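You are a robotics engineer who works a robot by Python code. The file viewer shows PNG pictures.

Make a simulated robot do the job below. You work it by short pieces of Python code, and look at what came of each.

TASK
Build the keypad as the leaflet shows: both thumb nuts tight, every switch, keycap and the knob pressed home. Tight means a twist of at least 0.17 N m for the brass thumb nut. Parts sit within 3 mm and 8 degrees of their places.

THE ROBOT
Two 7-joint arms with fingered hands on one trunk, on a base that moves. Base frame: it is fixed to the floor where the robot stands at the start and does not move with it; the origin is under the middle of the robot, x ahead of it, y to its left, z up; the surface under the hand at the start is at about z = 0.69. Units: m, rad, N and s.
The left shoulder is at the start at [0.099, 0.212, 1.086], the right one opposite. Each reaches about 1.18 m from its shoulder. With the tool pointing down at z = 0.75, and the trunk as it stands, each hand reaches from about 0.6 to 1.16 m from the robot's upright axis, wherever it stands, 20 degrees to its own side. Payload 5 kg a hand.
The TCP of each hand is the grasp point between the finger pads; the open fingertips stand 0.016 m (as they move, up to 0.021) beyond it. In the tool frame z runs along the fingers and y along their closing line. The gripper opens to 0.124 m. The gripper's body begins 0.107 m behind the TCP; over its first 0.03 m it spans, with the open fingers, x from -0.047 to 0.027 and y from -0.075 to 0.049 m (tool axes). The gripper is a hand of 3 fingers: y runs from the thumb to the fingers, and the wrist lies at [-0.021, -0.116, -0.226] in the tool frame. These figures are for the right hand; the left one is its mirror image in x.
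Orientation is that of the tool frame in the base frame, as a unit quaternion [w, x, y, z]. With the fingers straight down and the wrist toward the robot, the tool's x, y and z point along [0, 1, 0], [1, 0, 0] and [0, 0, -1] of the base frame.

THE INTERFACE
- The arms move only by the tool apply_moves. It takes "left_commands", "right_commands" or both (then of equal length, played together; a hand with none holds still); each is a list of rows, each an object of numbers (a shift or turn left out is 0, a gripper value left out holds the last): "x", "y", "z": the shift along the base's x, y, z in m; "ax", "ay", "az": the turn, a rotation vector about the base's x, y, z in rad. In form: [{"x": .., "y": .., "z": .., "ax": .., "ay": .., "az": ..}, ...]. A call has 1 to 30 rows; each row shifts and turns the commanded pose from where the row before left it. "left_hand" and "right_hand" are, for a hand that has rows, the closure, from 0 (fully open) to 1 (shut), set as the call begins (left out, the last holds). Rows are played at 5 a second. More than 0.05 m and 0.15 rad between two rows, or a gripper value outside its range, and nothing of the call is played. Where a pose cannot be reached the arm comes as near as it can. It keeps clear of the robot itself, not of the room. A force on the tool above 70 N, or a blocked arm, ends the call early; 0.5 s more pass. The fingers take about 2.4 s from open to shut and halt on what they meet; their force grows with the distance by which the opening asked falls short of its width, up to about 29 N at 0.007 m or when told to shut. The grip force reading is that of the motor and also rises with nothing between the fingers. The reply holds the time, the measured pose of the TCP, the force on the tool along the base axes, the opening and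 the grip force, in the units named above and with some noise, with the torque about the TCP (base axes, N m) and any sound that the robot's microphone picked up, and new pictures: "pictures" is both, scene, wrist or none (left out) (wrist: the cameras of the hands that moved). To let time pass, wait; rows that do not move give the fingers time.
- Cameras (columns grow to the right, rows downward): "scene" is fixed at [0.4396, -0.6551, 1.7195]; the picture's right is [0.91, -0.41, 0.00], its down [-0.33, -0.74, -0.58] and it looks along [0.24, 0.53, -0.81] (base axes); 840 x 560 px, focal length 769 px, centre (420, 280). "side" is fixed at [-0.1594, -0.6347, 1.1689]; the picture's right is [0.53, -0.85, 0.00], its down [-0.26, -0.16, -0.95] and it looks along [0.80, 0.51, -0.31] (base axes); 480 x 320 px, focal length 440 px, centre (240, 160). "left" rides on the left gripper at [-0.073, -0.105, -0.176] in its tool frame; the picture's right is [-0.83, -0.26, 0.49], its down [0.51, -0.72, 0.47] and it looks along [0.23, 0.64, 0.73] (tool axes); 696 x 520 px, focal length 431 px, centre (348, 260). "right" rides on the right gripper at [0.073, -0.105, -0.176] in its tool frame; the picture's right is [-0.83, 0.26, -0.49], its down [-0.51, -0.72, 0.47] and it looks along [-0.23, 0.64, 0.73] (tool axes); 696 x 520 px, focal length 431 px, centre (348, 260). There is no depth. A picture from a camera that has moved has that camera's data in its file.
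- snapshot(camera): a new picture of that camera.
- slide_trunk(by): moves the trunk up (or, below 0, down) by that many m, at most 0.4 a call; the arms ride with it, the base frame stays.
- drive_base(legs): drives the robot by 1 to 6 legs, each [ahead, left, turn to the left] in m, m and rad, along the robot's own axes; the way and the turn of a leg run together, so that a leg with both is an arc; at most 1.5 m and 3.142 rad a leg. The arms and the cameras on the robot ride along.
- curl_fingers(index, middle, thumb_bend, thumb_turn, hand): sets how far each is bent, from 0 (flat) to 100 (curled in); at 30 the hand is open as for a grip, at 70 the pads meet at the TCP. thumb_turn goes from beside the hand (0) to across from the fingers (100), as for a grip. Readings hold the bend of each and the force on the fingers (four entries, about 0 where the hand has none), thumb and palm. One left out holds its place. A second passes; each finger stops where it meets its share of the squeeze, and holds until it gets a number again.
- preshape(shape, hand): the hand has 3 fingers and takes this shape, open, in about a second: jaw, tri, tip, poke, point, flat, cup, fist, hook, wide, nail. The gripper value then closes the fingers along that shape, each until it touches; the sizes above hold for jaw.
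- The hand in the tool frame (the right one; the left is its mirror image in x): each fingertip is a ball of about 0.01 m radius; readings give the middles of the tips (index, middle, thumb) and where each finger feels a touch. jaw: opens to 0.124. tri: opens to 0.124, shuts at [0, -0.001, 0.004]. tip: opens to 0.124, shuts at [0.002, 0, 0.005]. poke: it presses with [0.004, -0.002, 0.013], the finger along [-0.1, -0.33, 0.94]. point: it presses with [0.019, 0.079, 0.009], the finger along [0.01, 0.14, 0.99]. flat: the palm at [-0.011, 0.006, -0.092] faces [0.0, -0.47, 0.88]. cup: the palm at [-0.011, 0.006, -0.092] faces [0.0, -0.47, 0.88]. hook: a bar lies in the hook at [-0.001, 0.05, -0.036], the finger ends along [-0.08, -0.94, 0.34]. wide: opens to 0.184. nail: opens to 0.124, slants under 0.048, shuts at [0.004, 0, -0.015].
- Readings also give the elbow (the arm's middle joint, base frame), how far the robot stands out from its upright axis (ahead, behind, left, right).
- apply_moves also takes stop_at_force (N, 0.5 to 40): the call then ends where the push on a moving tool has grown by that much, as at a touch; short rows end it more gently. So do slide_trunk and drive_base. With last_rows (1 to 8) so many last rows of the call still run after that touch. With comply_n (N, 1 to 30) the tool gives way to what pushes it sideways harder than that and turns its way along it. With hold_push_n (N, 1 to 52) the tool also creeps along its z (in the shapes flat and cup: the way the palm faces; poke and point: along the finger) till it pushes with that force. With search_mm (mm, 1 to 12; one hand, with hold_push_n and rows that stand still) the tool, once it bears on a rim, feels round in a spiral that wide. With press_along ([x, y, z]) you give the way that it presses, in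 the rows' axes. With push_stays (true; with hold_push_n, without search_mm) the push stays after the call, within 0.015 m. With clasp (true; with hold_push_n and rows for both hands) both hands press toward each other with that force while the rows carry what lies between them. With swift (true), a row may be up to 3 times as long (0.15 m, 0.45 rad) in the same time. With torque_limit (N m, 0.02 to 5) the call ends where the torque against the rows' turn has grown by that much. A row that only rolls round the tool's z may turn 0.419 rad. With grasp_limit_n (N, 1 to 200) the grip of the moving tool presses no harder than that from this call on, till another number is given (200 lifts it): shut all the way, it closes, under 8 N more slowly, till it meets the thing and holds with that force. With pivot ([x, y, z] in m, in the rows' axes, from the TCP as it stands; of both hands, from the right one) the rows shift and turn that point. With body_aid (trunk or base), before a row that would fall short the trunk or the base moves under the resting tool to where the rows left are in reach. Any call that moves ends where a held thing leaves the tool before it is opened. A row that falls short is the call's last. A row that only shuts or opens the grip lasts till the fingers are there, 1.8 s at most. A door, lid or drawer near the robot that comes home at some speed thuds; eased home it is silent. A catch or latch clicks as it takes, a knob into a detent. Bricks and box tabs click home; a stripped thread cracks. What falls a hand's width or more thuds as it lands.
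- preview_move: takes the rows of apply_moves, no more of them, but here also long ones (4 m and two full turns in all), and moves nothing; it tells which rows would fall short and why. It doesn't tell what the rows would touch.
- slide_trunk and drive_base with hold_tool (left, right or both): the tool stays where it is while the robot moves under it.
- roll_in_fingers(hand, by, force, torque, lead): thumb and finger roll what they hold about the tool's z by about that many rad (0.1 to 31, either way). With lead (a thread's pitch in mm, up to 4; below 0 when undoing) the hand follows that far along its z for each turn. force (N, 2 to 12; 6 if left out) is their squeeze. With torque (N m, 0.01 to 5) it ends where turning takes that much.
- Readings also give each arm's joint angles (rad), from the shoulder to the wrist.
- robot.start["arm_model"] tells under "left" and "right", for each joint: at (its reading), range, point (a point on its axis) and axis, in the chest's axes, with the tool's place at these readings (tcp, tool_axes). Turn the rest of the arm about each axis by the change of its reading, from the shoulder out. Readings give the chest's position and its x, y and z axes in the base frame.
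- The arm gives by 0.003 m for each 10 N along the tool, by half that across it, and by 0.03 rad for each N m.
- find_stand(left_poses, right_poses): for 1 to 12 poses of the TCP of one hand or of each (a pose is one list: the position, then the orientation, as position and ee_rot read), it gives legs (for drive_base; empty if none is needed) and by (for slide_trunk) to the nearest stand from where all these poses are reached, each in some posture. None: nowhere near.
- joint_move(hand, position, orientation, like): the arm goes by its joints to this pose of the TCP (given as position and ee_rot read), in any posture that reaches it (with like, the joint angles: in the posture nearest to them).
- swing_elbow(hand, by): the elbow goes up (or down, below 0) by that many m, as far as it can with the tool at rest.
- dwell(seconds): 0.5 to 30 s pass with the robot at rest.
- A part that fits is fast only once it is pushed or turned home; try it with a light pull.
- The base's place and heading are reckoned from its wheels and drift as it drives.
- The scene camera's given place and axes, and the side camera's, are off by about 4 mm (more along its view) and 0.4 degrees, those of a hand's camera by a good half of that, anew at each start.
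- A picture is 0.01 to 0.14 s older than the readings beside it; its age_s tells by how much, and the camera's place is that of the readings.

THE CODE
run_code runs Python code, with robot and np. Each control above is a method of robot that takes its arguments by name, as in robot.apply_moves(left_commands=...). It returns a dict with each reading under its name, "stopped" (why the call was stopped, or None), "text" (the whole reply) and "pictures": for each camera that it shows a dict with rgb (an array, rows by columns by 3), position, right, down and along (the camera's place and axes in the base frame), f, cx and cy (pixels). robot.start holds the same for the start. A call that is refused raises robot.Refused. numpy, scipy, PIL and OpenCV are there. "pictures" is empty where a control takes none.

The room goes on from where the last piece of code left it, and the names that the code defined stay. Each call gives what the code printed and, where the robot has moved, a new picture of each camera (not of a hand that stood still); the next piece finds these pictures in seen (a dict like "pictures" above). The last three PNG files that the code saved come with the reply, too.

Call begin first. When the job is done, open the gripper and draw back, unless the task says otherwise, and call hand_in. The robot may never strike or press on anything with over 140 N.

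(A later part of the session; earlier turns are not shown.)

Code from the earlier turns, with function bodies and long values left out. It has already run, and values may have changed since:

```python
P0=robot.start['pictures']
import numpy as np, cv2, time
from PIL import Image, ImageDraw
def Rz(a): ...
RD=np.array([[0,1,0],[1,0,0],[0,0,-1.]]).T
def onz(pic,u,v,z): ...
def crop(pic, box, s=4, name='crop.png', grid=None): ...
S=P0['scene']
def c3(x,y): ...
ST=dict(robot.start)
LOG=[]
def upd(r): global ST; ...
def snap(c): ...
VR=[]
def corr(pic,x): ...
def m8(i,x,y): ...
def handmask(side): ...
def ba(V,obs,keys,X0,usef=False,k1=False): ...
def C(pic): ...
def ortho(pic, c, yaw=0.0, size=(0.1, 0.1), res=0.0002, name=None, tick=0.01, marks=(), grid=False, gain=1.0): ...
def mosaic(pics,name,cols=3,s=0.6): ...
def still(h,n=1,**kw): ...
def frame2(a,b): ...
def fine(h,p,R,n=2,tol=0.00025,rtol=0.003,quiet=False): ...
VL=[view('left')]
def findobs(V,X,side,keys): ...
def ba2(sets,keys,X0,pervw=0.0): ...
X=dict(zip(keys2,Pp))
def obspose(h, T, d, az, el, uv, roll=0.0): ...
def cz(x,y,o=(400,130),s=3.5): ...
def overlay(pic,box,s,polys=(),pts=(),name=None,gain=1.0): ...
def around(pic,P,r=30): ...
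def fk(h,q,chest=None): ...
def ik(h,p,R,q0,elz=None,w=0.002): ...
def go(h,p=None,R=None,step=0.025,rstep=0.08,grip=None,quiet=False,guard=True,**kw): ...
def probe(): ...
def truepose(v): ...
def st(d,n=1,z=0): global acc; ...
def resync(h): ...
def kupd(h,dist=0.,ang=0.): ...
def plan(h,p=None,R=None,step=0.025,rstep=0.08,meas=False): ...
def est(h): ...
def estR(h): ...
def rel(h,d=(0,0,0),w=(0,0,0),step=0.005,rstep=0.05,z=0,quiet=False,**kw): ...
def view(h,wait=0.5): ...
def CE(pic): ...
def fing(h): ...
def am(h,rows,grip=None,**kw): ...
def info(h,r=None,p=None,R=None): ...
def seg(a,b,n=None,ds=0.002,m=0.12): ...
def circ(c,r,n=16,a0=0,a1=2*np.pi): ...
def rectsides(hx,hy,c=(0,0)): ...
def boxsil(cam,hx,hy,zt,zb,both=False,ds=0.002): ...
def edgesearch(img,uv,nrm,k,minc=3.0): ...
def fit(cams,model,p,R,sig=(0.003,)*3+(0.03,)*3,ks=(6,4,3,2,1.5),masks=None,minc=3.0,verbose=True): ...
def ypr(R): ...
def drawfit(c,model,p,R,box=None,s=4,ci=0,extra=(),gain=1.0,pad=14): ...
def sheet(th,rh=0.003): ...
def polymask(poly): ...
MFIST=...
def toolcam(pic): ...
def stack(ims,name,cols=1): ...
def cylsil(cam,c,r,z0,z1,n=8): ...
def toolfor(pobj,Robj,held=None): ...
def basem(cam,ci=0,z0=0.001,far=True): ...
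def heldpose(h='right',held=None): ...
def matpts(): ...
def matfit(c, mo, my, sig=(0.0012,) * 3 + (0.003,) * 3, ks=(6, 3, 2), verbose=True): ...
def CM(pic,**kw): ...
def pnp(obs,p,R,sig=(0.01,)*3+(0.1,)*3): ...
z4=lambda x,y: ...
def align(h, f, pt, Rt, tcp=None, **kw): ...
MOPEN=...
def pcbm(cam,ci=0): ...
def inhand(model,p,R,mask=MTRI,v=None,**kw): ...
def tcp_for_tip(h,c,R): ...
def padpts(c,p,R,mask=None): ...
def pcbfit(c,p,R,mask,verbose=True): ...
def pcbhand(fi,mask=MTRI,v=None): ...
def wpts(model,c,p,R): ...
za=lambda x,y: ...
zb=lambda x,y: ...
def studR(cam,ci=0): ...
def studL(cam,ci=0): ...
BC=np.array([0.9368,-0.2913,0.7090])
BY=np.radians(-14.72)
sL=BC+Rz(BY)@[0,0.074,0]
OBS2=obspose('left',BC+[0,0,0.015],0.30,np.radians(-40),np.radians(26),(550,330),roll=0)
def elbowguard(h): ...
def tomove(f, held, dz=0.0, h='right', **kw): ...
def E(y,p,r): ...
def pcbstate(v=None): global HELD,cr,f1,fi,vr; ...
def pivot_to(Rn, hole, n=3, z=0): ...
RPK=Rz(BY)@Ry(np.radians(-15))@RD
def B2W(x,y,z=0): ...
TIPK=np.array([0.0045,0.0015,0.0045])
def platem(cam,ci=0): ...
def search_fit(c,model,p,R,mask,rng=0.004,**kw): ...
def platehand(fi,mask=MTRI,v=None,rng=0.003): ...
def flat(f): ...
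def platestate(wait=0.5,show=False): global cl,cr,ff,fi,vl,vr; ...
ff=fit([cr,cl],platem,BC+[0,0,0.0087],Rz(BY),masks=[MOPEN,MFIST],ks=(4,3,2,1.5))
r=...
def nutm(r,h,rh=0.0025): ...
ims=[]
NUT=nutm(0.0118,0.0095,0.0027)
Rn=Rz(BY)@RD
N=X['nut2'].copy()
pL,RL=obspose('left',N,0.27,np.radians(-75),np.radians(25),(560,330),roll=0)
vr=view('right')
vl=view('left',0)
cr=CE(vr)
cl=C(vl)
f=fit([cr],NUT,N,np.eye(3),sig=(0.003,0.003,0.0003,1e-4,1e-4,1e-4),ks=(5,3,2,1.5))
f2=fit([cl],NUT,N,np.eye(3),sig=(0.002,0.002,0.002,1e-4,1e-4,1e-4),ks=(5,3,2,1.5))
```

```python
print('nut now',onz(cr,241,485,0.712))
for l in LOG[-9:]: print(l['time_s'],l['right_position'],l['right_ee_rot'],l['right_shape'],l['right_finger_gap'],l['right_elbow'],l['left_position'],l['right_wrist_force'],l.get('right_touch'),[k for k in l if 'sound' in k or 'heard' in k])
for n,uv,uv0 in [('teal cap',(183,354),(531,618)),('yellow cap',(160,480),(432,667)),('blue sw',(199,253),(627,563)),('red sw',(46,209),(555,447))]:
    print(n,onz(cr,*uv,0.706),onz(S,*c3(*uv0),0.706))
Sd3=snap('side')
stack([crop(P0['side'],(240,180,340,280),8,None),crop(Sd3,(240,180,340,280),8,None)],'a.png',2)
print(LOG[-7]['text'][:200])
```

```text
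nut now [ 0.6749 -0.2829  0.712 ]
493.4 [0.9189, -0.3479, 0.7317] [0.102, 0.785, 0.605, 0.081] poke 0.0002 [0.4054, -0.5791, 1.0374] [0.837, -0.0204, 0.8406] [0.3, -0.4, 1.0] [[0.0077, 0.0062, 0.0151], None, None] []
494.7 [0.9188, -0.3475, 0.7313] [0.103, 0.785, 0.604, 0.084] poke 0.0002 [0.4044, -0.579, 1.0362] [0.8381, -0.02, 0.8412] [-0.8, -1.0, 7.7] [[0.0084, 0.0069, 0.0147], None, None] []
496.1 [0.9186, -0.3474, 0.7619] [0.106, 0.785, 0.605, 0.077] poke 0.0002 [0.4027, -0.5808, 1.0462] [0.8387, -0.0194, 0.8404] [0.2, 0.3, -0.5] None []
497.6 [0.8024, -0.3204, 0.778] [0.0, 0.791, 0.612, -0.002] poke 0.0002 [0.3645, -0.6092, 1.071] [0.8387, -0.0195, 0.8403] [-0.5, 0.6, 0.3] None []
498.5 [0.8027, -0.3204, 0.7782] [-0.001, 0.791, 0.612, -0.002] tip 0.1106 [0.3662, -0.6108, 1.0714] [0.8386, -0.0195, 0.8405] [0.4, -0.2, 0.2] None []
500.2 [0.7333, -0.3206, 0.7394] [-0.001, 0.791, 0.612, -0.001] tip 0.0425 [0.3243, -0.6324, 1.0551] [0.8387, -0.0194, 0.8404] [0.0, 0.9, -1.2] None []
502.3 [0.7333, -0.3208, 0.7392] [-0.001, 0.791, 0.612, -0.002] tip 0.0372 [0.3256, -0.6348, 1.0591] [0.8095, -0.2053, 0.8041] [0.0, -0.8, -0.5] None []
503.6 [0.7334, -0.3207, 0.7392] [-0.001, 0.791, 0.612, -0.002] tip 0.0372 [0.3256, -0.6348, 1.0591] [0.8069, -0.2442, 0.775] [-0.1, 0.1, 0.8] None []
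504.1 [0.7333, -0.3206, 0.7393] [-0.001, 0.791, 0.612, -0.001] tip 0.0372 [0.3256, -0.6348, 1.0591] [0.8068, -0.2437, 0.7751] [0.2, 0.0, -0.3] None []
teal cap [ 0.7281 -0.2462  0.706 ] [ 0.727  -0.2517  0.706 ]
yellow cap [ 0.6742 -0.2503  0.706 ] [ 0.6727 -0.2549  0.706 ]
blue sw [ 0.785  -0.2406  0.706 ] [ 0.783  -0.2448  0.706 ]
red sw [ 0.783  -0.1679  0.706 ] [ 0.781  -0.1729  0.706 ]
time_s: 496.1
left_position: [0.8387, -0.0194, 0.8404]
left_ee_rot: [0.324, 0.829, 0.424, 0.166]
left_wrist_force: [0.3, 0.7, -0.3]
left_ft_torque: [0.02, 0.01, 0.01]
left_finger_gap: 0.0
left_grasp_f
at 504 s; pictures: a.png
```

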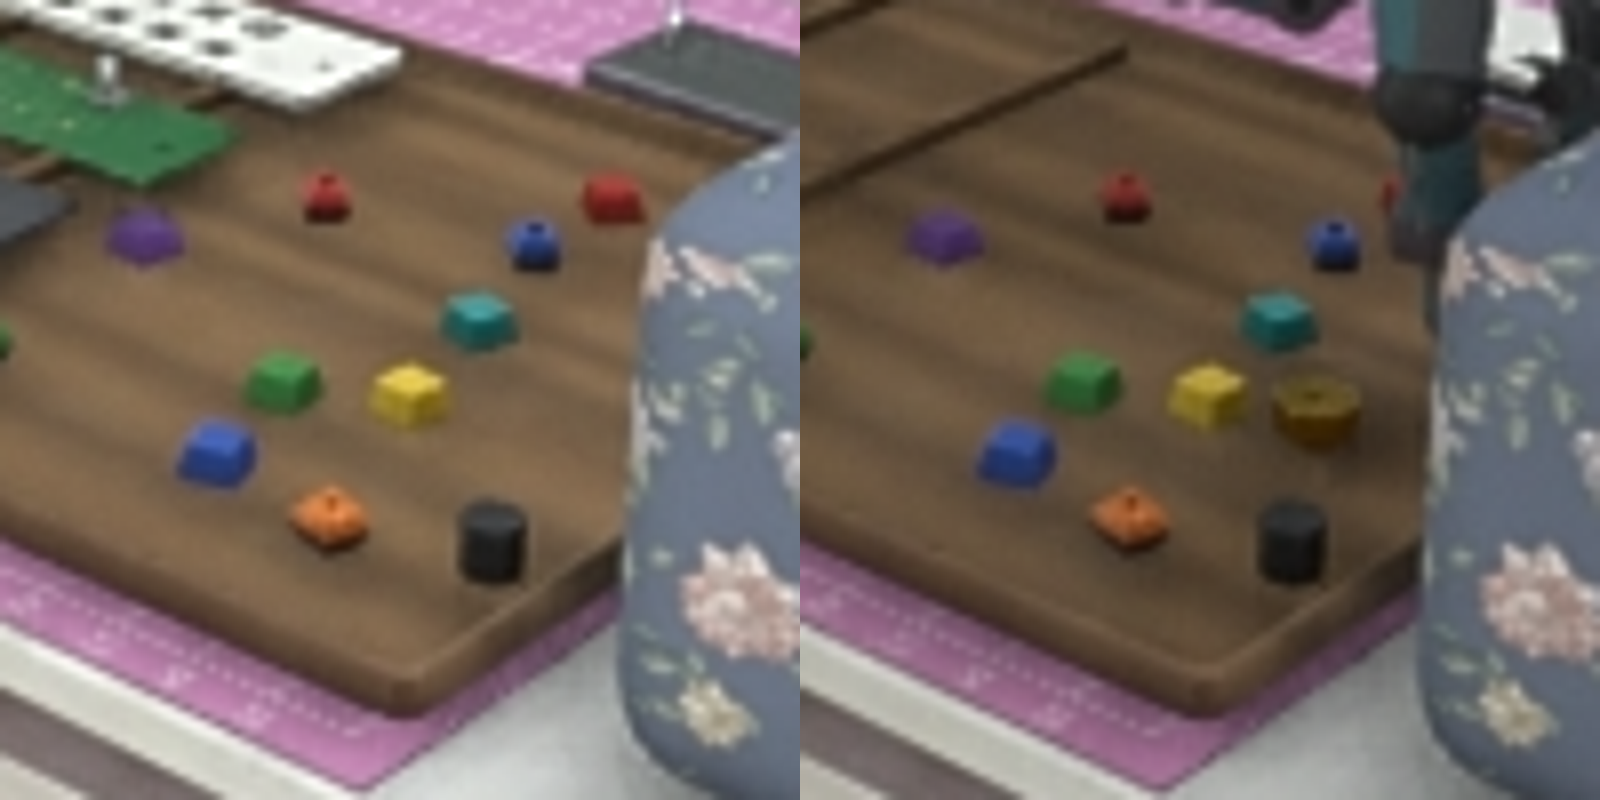

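```python
import inspect, os, glob
fs=sorted(glob.glob('/workdir/runs/start0/lib*.py'))
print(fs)
for f in fs:
    b=os.path.basename(f)
    if b in ('lib.py','lib1.py','lib2.py','lib3.py','lib4.py'):
        print('#####',f); print(open(f).read())
```

```text
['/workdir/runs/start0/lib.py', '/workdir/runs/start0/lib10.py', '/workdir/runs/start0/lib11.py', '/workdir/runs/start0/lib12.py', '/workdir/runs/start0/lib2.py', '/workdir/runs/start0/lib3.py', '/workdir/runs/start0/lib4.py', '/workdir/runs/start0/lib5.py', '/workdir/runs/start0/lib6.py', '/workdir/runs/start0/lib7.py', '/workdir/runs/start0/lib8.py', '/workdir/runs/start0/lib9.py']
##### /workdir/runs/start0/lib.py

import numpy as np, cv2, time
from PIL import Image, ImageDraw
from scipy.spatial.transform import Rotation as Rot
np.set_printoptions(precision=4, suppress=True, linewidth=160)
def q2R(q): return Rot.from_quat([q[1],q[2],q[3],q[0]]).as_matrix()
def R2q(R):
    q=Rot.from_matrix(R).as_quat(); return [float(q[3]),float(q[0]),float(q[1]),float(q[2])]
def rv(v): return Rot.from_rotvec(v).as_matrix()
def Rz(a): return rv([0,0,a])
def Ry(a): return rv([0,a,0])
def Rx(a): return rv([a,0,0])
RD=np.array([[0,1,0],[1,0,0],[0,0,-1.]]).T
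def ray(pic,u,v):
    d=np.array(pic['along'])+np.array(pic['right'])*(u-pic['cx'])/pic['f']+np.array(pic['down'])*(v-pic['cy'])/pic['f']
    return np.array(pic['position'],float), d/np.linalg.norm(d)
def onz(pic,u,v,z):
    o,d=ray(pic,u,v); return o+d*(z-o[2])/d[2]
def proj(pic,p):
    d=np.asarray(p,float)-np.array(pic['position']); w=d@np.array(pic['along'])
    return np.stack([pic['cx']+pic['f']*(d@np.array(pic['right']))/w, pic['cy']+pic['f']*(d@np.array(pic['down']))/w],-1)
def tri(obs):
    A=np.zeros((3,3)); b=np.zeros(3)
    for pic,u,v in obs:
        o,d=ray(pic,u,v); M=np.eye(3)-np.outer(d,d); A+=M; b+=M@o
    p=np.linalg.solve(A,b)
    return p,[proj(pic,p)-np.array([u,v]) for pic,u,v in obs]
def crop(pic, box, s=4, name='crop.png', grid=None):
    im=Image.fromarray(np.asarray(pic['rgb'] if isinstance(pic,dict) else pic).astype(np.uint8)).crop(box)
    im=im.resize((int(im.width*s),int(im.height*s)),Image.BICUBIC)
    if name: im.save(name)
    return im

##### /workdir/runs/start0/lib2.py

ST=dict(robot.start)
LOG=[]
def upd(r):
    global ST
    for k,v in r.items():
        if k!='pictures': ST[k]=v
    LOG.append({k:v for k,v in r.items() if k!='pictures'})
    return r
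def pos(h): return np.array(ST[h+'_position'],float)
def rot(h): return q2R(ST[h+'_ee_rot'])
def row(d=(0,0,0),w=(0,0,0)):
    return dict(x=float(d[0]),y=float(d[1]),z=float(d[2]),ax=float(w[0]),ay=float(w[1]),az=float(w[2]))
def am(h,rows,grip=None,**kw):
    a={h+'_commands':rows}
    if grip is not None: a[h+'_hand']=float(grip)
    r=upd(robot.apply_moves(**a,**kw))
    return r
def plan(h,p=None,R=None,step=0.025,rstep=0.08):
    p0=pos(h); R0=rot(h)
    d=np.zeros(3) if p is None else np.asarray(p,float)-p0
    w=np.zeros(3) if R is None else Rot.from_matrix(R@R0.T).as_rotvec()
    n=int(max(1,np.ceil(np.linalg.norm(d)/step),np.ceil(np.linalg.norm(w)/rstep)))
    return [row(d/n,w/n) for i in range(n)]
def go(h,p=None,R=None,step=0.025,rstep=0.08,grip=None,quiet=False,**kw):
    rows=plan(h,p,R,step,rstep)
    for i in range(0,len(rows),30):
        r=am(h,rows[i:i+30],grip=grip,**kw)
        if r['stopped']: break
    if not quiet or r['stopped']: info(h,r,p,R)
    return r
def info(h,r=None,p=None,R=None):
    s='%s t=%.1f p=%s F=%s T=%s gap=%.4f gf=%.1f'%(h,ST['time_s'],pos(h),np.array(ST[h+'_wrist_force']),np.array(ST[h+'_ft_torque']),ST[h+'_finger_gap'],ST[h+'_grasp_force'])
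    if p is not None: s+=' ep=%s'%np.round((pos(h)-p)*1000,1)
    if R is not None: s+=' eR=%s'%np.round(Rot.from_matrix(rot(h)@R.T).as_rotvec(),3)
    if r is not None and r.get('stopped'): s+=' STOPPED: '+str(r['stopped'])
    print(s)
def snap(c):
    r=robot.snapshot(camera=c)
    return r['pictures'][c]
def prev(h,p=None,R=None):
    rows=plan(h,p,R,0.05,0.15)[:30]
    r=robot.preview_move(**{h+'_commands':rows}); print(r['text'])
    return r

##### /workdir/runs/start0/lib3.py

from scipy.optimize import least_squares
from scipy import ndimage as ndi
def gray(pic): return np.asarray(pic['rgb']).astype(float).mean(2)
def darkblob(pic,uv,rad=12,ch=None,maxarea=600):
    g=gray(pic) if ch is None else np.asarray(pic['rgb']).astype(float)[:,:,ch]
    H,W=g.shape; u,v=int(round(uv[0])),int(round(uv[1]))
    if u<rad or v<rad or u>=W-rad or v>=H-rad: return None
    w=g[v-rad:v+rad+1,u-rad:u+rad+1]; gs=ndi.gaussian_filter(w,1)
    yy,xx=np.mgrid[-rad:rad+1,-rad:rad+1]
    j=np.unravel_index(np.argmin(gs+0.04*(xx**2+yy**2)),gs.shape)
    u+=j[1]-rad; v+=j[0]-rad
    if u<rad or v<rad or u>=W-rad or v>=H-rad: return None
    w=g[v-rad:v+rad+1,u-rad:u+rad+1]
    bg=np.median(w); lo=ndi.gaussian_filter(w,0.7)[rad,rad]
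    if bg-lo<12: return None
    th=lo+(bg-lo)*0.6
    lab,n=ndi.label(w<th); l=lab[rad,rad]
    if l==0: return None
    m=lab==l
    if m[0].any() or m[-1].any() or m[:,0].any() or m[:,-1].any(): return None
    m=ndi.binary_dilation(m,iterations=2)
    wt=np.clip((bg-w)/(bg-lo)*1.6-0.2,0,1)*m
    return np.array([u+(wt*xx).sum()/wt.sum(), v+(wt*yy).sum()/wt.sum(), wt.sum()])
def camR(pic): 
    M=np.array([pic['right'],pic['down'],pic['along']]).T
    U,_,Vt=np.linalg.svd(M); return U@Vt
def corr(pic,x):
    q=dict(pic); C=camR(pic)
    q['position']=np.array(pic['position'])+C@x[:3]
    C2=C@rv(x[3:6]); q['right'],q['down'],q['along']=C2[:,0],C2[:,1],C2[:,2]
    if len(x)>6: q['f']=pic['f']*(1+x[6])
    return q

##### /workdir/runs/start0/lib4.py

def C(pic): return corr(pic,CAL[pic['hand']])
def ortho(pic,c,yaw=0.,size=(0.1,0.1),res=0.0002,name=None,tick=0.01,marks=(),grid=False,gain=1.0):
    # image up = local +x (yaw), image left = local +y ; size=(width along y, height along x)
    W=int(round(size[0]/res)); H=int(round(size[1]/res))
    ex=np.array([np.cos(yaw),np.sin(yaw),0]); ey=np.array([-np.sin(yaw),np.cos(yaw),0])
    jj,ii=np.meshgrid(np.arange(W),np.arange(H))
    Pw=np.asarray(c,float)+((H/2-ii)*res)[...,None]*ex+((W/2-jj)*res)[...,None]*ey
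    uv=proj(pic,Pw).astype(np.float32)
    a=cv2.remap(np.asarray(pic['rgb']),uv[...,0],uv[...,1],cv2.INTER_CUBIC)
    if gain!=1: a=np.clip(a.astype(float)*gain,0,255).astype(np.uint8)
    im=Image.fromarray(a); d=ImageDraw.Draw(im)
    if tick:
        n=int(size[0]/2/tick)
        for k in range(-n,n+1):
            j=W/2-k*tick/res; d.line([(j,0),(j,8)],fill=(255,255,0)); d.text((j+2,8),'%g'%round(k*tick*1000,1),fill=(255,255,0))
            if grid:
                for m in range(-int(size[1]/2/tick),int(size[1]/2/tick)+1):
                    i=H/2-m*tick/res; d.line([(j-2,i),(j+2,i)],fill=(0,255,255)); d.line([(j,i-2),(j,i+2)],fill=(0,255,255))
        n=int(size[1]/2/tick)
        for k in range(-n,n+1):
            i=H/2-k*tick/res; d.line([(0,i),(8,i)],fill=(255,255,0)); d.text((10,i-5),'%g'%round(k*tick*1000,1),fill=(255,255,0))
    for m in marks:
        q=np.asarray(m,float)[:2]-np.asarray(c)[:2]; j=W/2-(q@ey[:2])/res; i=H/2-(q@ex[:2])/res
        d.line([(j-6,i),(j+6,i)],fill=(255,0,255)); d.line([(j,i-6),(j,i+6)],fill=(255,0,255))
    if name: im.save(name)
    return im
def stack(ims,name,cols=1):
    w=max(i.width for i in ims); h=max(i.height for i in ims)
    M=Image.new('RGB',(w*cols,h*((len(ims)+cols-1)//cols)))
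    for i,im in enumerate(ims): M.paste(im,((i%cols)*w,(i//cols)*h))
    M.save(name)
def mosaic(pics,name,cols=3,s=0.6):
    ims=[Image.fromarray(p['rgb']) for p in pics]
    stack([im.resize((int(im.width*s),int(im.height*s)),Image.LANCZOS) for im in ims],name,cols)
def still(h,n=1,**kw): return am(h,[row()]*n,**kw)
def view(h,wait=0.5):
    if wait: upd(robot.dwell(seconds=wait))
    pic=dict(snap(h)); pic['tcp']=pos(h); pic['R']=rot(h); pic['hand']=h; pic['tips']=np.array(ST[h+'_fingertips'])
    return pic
at 504 s; pictures: none, as the robot has not moved
```

```python
for f in fs:
    b=os.path.basename(f)
    if b[3:5].isdigit():
        print('#####',f); print(open(f).read())
```

```text
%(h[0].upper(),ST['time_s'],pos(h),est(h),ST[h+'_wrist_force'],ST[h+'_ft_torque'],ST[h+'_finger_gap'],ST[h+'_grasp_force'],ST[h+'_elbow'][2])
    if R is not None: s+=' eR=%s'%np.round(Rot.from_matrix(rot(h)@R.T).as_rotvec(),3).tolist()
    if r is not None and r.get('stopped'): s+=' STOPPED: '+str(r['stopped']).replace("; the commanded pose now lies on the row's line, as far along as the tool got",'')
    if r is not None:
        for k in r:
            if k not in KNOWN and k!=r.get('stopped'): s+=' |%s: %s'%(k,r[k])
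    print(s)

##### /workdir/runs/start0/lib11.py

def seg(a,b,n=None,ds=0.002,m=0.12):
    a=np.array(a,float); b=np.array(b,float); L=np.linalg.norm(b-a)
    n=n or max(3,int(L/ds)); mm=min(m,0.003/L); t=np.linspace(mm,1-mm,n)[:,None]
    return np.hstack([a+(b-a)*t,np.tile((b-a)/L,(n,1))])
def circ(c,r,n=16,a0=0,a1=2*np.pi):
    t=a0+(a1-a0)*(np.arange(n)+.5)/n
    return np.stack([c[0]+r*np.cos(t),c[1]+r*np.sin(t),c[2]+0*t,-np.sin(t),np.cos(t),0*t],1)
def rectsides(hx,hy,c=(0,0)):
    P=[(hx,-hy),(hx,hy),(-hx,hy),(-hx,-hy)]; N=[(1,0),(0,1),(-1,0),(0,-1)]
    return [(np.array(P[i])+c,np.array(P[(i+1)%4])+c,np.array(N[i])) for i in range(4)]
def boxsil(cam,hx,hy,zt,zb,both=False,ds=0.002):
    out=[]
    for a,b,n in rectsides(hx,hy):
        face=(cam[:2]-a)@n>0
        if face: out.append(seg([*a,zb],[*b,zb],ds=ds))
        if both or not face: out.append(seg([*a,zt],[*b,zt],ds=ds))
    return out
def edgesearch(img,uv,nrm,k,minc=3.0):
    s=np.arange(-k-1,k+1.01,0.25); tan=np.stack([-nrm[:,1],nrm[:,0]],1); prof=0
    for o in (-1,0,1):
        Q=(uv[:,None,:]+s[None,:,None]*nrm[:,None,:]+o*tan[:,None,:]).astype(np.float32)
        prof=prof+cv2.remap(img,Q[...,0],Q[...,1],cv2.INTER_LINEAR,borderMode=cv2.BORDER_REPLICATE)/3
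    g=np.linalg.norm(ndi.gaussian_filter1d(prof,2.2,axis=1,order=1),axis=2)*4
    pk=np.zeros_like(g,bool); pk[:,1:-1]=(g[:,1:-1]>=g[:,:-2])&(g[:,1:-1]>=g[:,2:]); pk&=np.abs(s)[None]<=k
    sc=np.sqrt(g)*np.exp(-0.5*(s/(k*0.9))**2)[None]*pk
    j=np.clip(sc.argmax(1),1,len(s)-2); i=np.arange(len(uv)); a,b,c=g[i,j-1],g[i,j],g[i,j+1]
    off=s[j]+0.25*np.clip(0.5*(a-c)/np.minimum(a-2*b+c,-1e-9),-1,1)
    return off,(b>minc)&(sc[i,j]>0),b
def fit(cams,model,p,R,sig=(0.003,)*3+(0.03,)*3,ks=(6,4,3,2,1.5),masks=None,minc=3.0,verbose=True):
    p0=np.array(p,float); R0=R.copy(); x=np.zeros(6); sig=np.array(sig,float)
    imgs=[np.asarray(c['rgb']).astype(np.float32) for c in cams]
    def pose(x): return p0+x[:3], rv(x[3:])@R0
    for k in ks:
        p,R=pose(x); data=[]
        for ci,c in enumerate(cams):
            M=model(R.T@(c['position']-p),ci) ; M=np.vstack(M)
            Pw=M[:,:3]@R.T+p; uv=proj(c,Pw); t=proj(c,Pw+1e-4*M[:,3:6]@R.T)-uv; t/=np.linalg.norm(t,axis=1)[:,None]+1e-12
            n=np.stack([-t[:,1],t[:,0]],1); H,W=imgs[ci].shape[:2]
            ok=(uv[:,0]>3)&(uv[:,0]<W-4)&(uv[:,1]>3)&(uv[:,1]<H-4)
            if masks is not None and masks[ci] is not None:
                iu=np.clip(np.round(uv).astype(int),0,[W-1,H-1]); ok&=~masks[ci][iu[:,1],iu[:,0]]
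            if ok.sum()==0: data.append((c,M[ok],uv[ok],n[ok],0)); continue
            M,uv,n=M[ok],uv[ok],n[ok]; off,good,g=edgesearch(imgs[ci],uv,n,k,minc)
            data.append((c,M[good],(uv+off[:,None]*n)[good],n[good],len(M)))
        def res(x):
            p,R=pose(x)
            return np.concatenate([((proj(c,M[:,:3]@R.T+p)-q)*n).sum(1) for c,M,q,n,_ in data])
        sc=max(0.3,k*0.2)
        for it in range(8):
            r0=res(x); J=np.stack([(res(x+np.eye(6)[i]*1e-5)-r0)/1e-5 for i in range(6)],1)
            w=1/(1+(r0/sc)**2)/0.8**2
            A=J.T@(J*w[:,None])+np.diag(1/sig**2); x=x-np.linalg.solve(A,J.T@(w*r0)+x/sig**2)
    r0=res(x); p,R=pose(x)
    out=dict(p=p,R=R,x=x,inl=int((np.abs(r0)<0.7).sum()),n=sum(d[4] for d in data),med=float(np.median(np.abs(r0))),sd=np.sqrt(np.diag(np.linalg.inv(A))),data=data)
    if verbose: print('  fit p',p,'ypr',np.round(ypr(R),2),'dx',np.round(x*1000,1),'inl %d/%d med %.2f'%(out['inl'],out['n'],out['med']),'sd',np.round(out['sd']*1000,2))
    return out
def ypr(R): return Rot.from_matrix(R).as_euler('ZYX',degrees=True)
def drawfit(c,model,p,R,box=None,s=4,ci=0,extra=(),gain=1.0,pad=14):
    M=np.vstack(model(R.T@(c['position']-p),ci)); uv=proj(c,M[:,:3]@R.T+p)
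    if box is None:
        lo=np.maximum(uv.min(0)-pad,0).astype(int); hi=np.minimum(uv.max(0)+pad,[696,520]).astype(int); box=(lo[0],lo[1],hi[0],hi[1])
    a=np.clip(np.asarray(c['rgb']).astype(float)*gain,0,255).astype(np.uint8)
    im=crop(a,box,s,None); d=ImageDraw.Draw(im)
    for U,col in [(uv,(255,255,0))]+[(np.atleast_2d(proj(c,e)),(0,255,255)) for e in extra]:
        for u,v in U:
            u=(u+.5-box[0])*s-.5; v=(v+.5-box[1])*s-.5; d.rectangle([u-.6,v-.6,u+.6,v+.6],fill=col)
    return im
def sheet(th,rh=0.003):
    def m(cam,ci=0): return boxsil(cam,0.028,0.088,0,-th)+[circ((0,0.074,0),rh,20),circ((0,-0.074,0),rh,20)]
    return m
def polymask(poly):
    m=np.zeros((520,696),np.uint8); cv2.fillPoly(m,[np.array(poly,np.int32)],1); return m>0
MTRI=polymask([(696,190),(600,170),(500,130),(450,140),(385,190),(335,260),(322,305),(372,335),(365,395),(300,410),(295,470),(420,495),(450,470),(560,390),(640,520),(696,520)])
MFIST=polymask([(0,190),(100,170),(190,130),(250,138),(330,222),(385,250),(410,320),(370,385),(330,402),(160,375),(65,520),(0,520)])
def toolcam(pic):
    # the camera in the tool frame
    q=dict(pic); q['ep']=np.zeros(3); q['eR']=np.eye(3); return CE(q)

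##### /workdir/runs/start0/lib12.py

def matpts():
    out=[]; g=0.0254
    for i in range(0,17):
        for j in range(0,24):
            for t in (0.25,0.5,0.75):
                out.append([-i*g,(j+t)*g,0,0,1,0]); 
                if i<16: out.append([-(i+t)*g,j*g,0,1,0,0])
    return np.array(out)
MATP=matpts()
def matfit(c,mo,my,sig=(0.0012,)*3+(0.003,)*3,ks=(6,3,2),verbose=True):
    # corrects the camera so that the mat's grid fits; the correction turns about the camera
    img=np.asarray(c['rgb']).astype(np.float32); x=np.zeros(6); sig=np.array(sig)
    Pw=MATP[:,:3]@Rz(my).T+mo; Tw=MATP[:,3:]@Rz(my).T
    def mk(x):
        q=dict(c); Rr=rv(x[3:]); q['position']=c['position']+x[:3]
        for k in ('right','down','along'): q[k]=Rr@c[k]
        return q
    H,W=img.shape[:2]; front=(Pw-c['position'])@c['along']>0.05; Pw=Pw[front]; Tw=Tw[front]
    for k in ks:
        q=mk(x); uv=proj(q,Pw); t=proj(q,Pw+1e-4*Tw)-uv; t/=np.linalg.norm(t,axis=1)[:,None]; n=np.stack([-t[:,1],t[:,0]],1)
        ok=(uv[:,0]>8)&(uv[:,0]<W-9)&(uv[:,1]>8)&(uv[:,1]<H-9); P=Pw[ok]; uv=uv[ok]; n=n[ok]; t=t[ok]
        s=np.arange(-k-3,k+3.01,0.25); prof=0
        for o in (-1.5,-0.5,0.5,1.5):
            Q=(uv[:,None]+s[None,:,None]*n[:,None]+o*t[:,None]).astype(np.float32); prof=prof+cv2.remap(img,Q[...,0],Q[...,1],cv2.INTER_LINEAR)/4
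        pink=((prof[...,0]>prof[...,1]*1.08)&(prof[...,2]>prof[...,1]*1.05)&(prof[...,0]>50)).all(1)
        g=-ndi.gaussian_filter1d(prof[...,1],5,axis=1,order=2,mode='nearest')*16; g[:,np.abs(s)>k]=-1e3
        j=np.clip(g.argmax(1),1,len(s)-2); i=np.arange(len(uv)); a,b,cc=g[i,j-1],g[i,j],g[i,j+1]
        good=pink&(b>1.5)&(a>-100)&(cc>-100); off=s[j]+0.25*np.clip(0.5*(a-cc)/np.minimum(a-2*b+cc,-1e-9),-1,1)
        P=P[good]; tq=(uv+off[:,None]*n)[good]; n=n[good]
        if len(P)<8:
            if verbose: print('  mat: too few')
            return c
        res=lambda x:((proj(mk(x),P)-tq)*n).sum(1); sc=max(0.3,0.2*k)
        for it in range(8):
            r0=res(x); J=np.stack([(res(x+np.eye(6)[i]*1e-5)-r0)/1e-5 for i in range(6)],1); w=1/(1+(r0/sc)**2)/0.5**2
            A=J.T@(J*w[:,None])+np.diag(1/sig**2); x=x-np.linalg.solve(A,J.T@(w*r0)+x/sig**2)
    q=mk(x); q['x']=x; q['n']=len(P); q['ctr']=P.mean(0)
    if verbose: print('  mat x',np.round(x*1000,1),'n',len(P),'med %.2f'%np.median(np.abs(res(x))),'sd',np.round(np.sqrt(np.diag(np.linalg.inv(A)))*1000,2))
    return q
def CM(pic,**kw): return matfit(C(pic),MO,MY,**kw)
at 504 s; pictures: none, as the robot has not moved
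```

```python
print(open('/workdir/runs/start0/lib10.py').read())
sc=snap('scene'); vr=view('right',0); vl=view('left',0)
crop(sc,(330,260,700,540),3,'a.png')
stack([Image.fromarray(vr['rgb']),Image.fromarray(vl['rgb'])],'b.png',2)
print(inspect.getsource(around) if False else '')
print([k for k in ST.keys()])
```

```text
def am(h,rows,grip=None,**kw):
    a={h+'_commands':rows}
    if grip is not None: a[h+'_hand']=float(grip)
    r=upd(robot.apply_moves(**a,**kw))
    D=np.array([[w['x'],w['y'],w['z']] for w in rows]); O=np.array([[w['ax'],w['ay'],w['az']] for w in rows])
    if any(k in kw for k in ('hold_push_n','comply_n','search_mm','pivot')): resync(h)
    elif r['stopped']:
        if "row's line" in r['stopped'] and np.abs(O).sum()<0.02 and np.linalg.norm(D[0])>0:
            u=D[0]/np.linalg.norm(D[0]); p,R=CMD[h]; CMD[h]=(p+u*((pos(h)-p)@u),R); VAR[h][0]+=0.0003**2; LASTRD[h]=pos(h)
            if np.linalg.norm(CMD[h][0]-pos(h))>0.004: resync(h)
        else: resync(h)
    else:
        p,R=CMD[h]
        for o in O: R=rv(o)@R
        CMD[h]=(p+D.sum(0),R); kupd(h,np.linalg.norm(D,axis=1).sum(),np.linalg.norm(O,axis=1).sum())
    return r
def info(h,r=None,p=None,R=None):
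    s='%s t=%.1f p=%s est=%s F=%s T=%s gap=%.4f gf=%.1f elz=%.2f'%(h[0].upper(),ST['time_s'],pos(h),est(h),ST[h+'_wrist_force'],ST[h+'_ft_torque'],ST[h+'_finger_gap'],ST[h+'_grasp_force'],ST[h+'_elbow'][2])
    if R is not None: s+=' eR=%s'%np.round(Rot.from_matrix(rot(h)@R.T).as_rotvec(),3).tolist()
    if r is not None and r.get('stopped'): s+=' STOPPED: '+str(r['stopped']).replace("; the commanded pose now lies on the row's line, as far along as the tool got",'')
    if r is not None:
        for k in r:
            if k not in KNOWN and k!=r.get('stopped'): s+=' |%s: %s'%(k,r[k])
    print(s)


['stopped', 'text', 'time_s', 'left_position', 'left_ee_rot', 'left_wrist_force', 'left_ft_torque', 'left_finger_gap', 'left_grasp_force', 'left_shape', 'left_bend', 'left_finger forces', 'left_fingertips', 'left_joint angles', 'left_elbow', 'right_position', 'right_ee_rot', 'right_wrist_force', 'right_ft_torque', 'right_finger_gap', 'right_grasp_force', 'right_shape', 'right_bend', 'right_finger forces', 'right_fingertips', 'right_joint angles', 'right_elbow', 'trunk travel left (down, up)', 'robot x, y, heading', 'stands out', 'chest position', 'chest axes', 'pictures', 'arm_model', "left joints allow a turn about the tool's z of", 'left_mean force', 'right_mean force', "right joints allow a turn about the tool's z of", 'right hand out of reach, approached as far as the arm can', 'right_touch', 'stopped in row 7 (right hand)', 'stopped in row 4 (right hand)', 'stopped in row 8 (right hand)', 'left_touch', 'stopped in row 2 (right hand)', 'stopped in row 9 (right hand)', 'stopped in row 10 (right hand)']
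at 504 s; pictures: a.png, b.png
```

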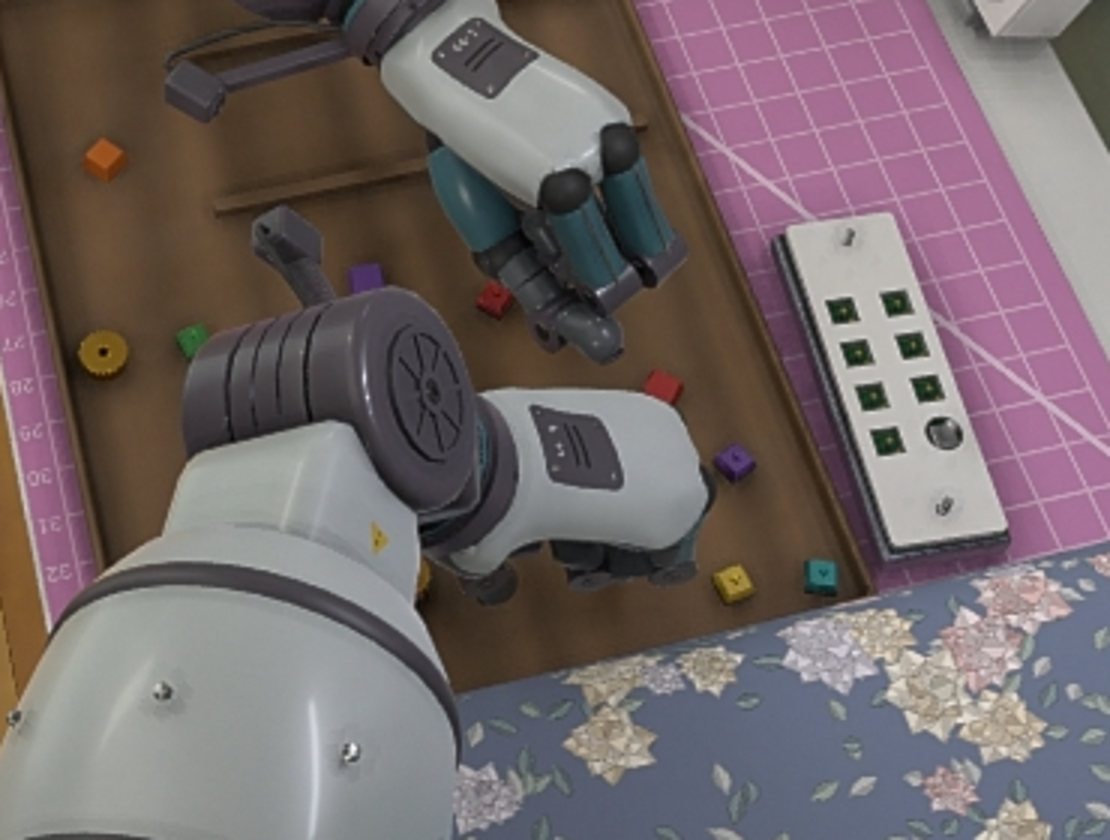

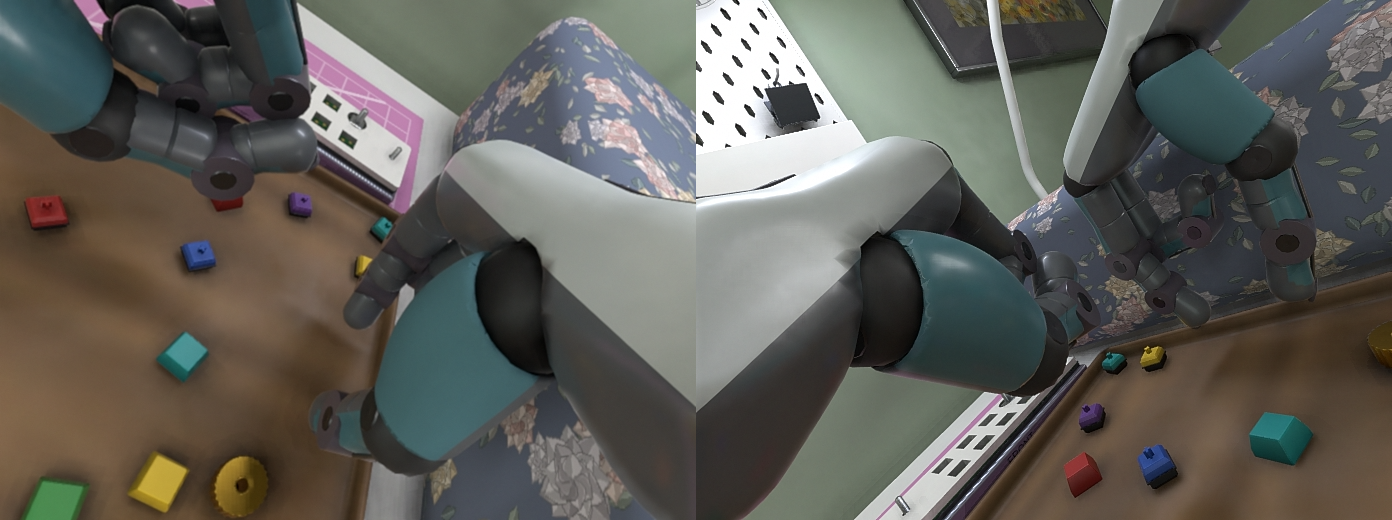

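```python
for n in ('OBS_BASE','OBS2','OBS3'):
    o=globals()[n]; print(n,o[0],np.round(ypr(o[1]@RD.T),1))
print('left now',est('left'),np.round(ypr(estR('left')@RD.T),1))
import dis
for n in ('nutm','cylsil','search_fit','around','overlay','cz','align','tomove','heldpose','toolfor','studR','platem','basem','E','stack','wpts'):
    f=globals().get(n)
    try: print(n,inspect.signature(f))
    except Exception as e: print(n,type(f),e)
print(NUT)
c=CE(vr); print(onz(c,241,484,0.712))
crop(vr,(190,430,300,520),8,'a.png')
```

```text
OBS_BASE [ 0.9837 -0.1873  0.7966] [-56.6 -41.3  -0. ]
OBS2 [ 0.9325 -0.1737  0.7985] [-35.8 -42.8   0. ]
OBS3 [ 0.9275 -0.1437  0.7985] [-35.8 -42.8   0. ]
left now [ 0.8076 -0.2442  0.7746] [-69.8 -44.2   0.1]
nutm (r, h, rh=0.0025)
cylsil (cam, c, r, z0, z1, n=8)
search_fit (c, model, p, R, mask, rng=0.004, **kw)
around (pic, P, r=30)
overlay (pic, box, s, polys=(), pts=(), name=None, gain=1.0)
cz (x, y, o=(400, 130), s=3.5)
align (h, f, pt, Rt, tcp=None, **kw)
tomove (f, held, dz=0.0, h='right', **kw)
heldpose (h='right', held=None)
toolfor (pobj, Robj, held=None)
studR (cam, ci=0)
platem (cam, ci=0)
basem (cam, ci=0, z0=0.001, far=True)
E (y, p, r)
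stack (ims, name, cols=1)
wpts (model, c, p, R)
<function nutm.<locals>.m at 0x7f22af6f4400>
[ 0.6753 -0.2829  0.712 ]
at 504 s; pictures: a.png
```

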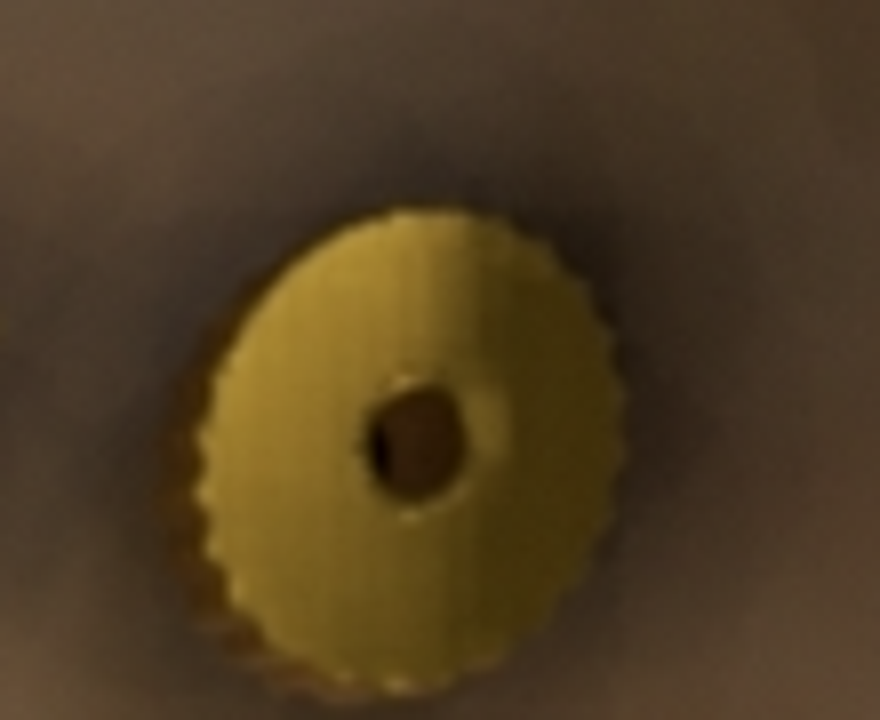

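```python
OBSL=obspose('left',np.array([sL[0],sL[1],0.728]),0.275,np.radians(-62),np.radians(28),(560,330))
go('left',(0.83,-0.14,0.82),None)
go('left',(0.93,-0.10,0.82),OBSL[1])
go('left',OBSL[0],OBSL[1])
Rn=Rz(BY)@RD
go('right',(0.6745,-0.283,0.739),Rn,step=0.015)
vr=view('right'); vl=view('left',0)
stack([Image.fromarray(vr['rgb']),Image.fromarray(vl['rgb'])],'b.png',2)
```

```text
yaw,pitch [-56.6086 -41.2667] cam [ 0.8416 -0.0053  0.8571] tcp [ 1.0099 -0.128   0.7948] wrist [0.8974 0.0808 0.8881]
L t=505.6 p=[ 0.8292 -0.1387  0.8212] est=[ 0.8295 -0.1392  0.8207] F=[0.5, 0.0, -0.7] T=[0.0, 0.04, -0.01] gap=0.0000 gf=0.0 elz=0.99
L t=506.9 p=[ 0.9314 -0.1003  0.8198] est=[ 0.931  -0.1002  0.8199] F=[0.0, 0.5, 0.5] T=[-0.02, -0.02, -0.04] gap=0.0000 gf=0.1 elz=1.01 eR=[-0.005, 0.006, -0.004]
L t=508.2 p=[ 1.0091 -0.1279  0.7938] est=[ 1.0095 -0.128   0.7942] F=[-0.8, -0.3, 0.5] T=[0.01, 0.01, 0.02] gap=0.0000 gf=0.0 elz=1.00 eR=[0.002, 0.003, 0.004]
R t=509.7 p=[ 0.6739 -0.2829  0.7387] est=[ 0.6742 -0.283   0.7389] F=[0.1, 0.0, -0.3] T=[0.01, -0.01, 0.01] gap=0.0372 gf=0.1 elz=1.05 eR=[0.001, -0.002, 0.003]
at 510 s; pictures: scene, right, left, side, b.png
```

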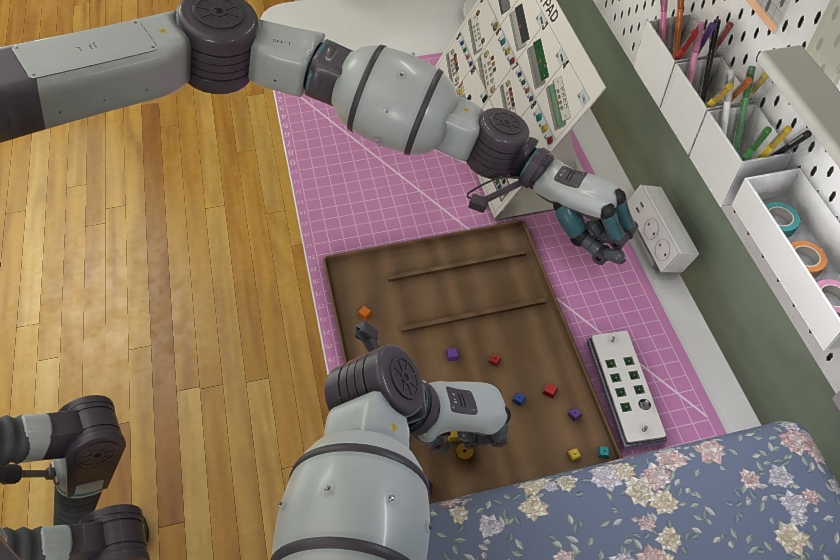

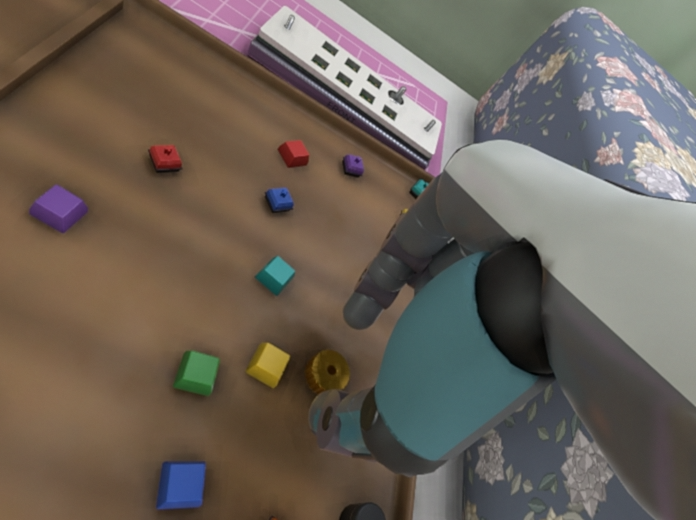

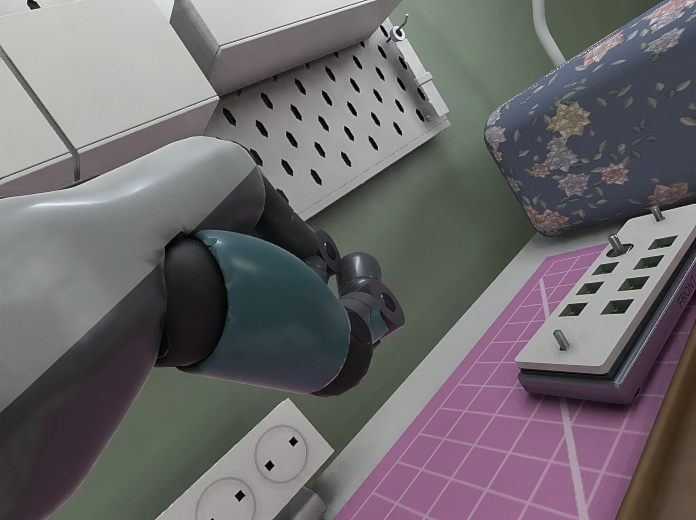

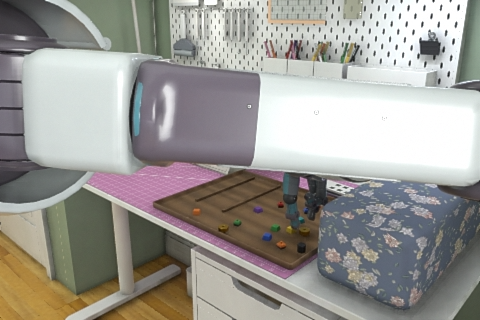

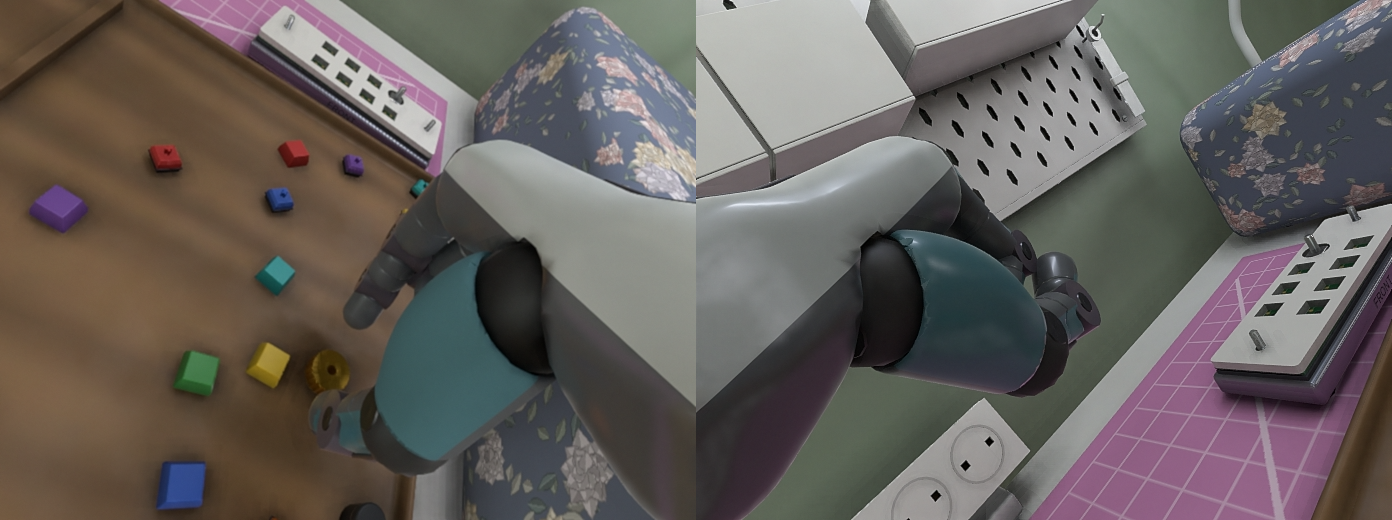

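```python
c=CE(vr)
print(NUT.__closure__ and [x.cell_contents for x in NUT.__closure__], NUT.__code__.co_freevars)
f=fit([c],NUT,(0.6753,-0.2829,0.712),np.eye(3),sig=(0.003,0.003,1e-5,1e-5,1e-5,1e-5),masks=[polymask([(305,392),(380,385),(380,460),(305,460)])])
im=drawfit(c,NUT,f['p'],f['R'],box=(290,330,380,420),s=9); im.save('a.png')
print(onz(c,331,370,0.712)); fing('right'); print(ST['right_fingertips'], ST['text'])
```

```text
[0.0095, 0.0118, 0.0027] ('h', 'r', 'rh')
  fit p [ 0.6745 -0.2851  0.712 ] ypr [-0.  0.  0.] dx [-0.8 -2.2 -0.   0.   0.  -0. ] inl 27/41 med 0.43 sd [0.16 0.16 0.01 0.01 0.01 0.01]
[ 0.6747 -0.285   0.712 ]
  tips [[0.0006, 0.0281, 0.0054], [-0.013, -0.0043, -0.0571], [-0.0003, -0.0302, 0.0026]] forces [0.0, 0.0, 0.1, 0.0, 0.0, 0.1] gap 0.0372 gf 0.0
[[0.0006, 0.0281, 0.0054], [-0.013, -0.0043, -0.0571], [-0.0003, -0.0302, 0.0026]] time_s: 510.2
left_position: [1.008, -0.1304, 0.7944]
left_ee_rot: [0.337, 0.896, 0.271, 0.101]
left_wrist_force: [0.1, -0.1, 0.4]
left_mean force: [0.0, -0.21, 0.32]
left_ft_torque: [-0.01, 0.04, 0.01]
left_finger_gap: 0.0
left_grasp_force: 0.1
left_shape: fist
left_bend: [100.0, 100.0, 84.0, 83.0]
left_finger forces: [0.0, 0.0, 0.1, 0.0, 0.0, 0.0]
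left_fingertips: [[-0.0082, -0.0061, -0.0689], [0.0141, -0.0083, -0.0693], [-0.0272, 0.0199, -0.0231]]
left_joint angles: [2.021, 0.34, -1.7, 1.052, 0.079, 0.251, 1.379]
left_elbow: [0.5519, 0.3374, 0.9985]
right_position: [0.674, -0.2829, 0.7389]
right_ee_rot: [-0.001, 0.791, 0.612, 0.001]
right_wrist_force: [0.1, -0.5, 0.2]
right_mean force: [-0.46, 0.0, -0.23]
right_ft_torque: [0.01, 0.01, 0.01]
right_finger_gap: 0.0372
right_grasp_force: 0.0
right_shape: tip
right_bend: [57.0, 93.0, 58.0, 100.0]
right_finger forces: [0.0, 0.0, 0.1, 0.0, 0.0, 0.1]
right_fingertips: [[0.0006, 0.0281, 0.0054], [-0.013, -0.0043, -0.0571], [-0.0003, -0.0302, 0.0026]]
right_joint angles: [2.086, 1.164, -1.731, 2.215, 0.714, -1.276, 1.489]
right_elbow: [0.3196, -0.6387, 1.0544]
trunk travel left (down, up): [-0.273, 0.29]
robot x, y, heading: [0.0008, -0.0003, 0.001]
stands out: [1.038, 0.297, 0.425, 0.719]
chest position: [0.082, -0.0008, 1.0965]
chest axes: [[0.8069, 0.0, -0.5907], [0.0, 1.0, 0.0], [0.5907, 0.0, 0.8069]]
at 510 s; pictures: a.png
```

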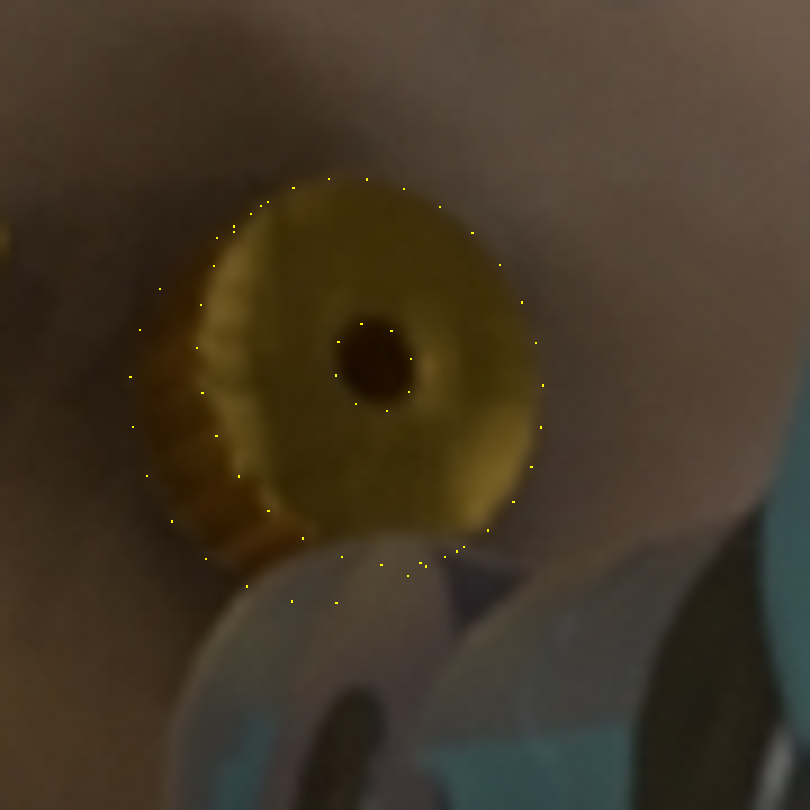

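```python
PC=np.array([0.0006,-0.0008,0])
pn=np.array([0.6748,-0.2845,0.712])
tg=pn-Rn@PC
go('right',(tg[0],tg[1],0.726),Rn,step=0.005,stop_at_force=3)
vr=view('right'); c=CE(vr)
f=fit([c],NUT,pn,np.eye(3),sig=(0.003,0.003,1e-5,1e-5,1e-5,1e-5),masks=[polymask([(305,392),(380,385),(380,460),(305,460)])])
r=go('right',(tg[0],tg[1],0.7145),Rn,step=0.004,stop_at_force=3)
vr=view('right'); c=CE(vr)
f=fit([c],NUT,f['p'],np.eye(3),sig=(0.003,0.003,1e-5,1e-5,1e-5,1e-5),masks=[polymask([(305,392),(380,385),(380,460),(305,460)])])
print('nut in tool',estR('right').T@(f['p']-est('right')))
im=drawfit(c,NUT,f['p'],f['R'],box=(280,270,420,440),s=6); im.save('a.png')
```

```text
R t=511.3 p=[ 0.6748 -0.2848  0.7262] est=[ 0.6752 -0.2851  0.7261] F=[0.8, -0.1, 0.1] T=[-0.01, 0.07, -0.02] gap=0.0372 gf=0.1 elz=1.05 eR=[0.003, -0.0, 0.003]
  fit p [ 0.6742 -0.2841  0.712 ] ypr [-0.  0.  0.] dx [-0.6  0.4 -0.   0.   0.  -0. ] inl 31/49 med 0.46 sd [0.16 0.15 0.01 0.01 0.01 0.01]
R t=512.9 p=[ 0.6753 -0.2845  0.7145] est=[ 0.6754 -0.2851  0.7145] F=[1.1, 0.1, -0.9] T=[-0.04, 0.01, 0.02] gap=0.0372 gf=0.1 elz=1.05 eR=[0.0, 0.0, -0.004]
  fit p [ 0.6739 -0.2842  0.712 ] ypr [-0. -0. -0.] dx [-0.3 -0.2  0.  -0.  -0.  -0. ] inl 43/54 med 0.38 sd [0.11 0.13 0.01 0.01 0.01 0.01]
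nut in tool [ 0.0004 -0.0016  0.0025]
at 513 s; pictures: scene, right, side, a.png
```

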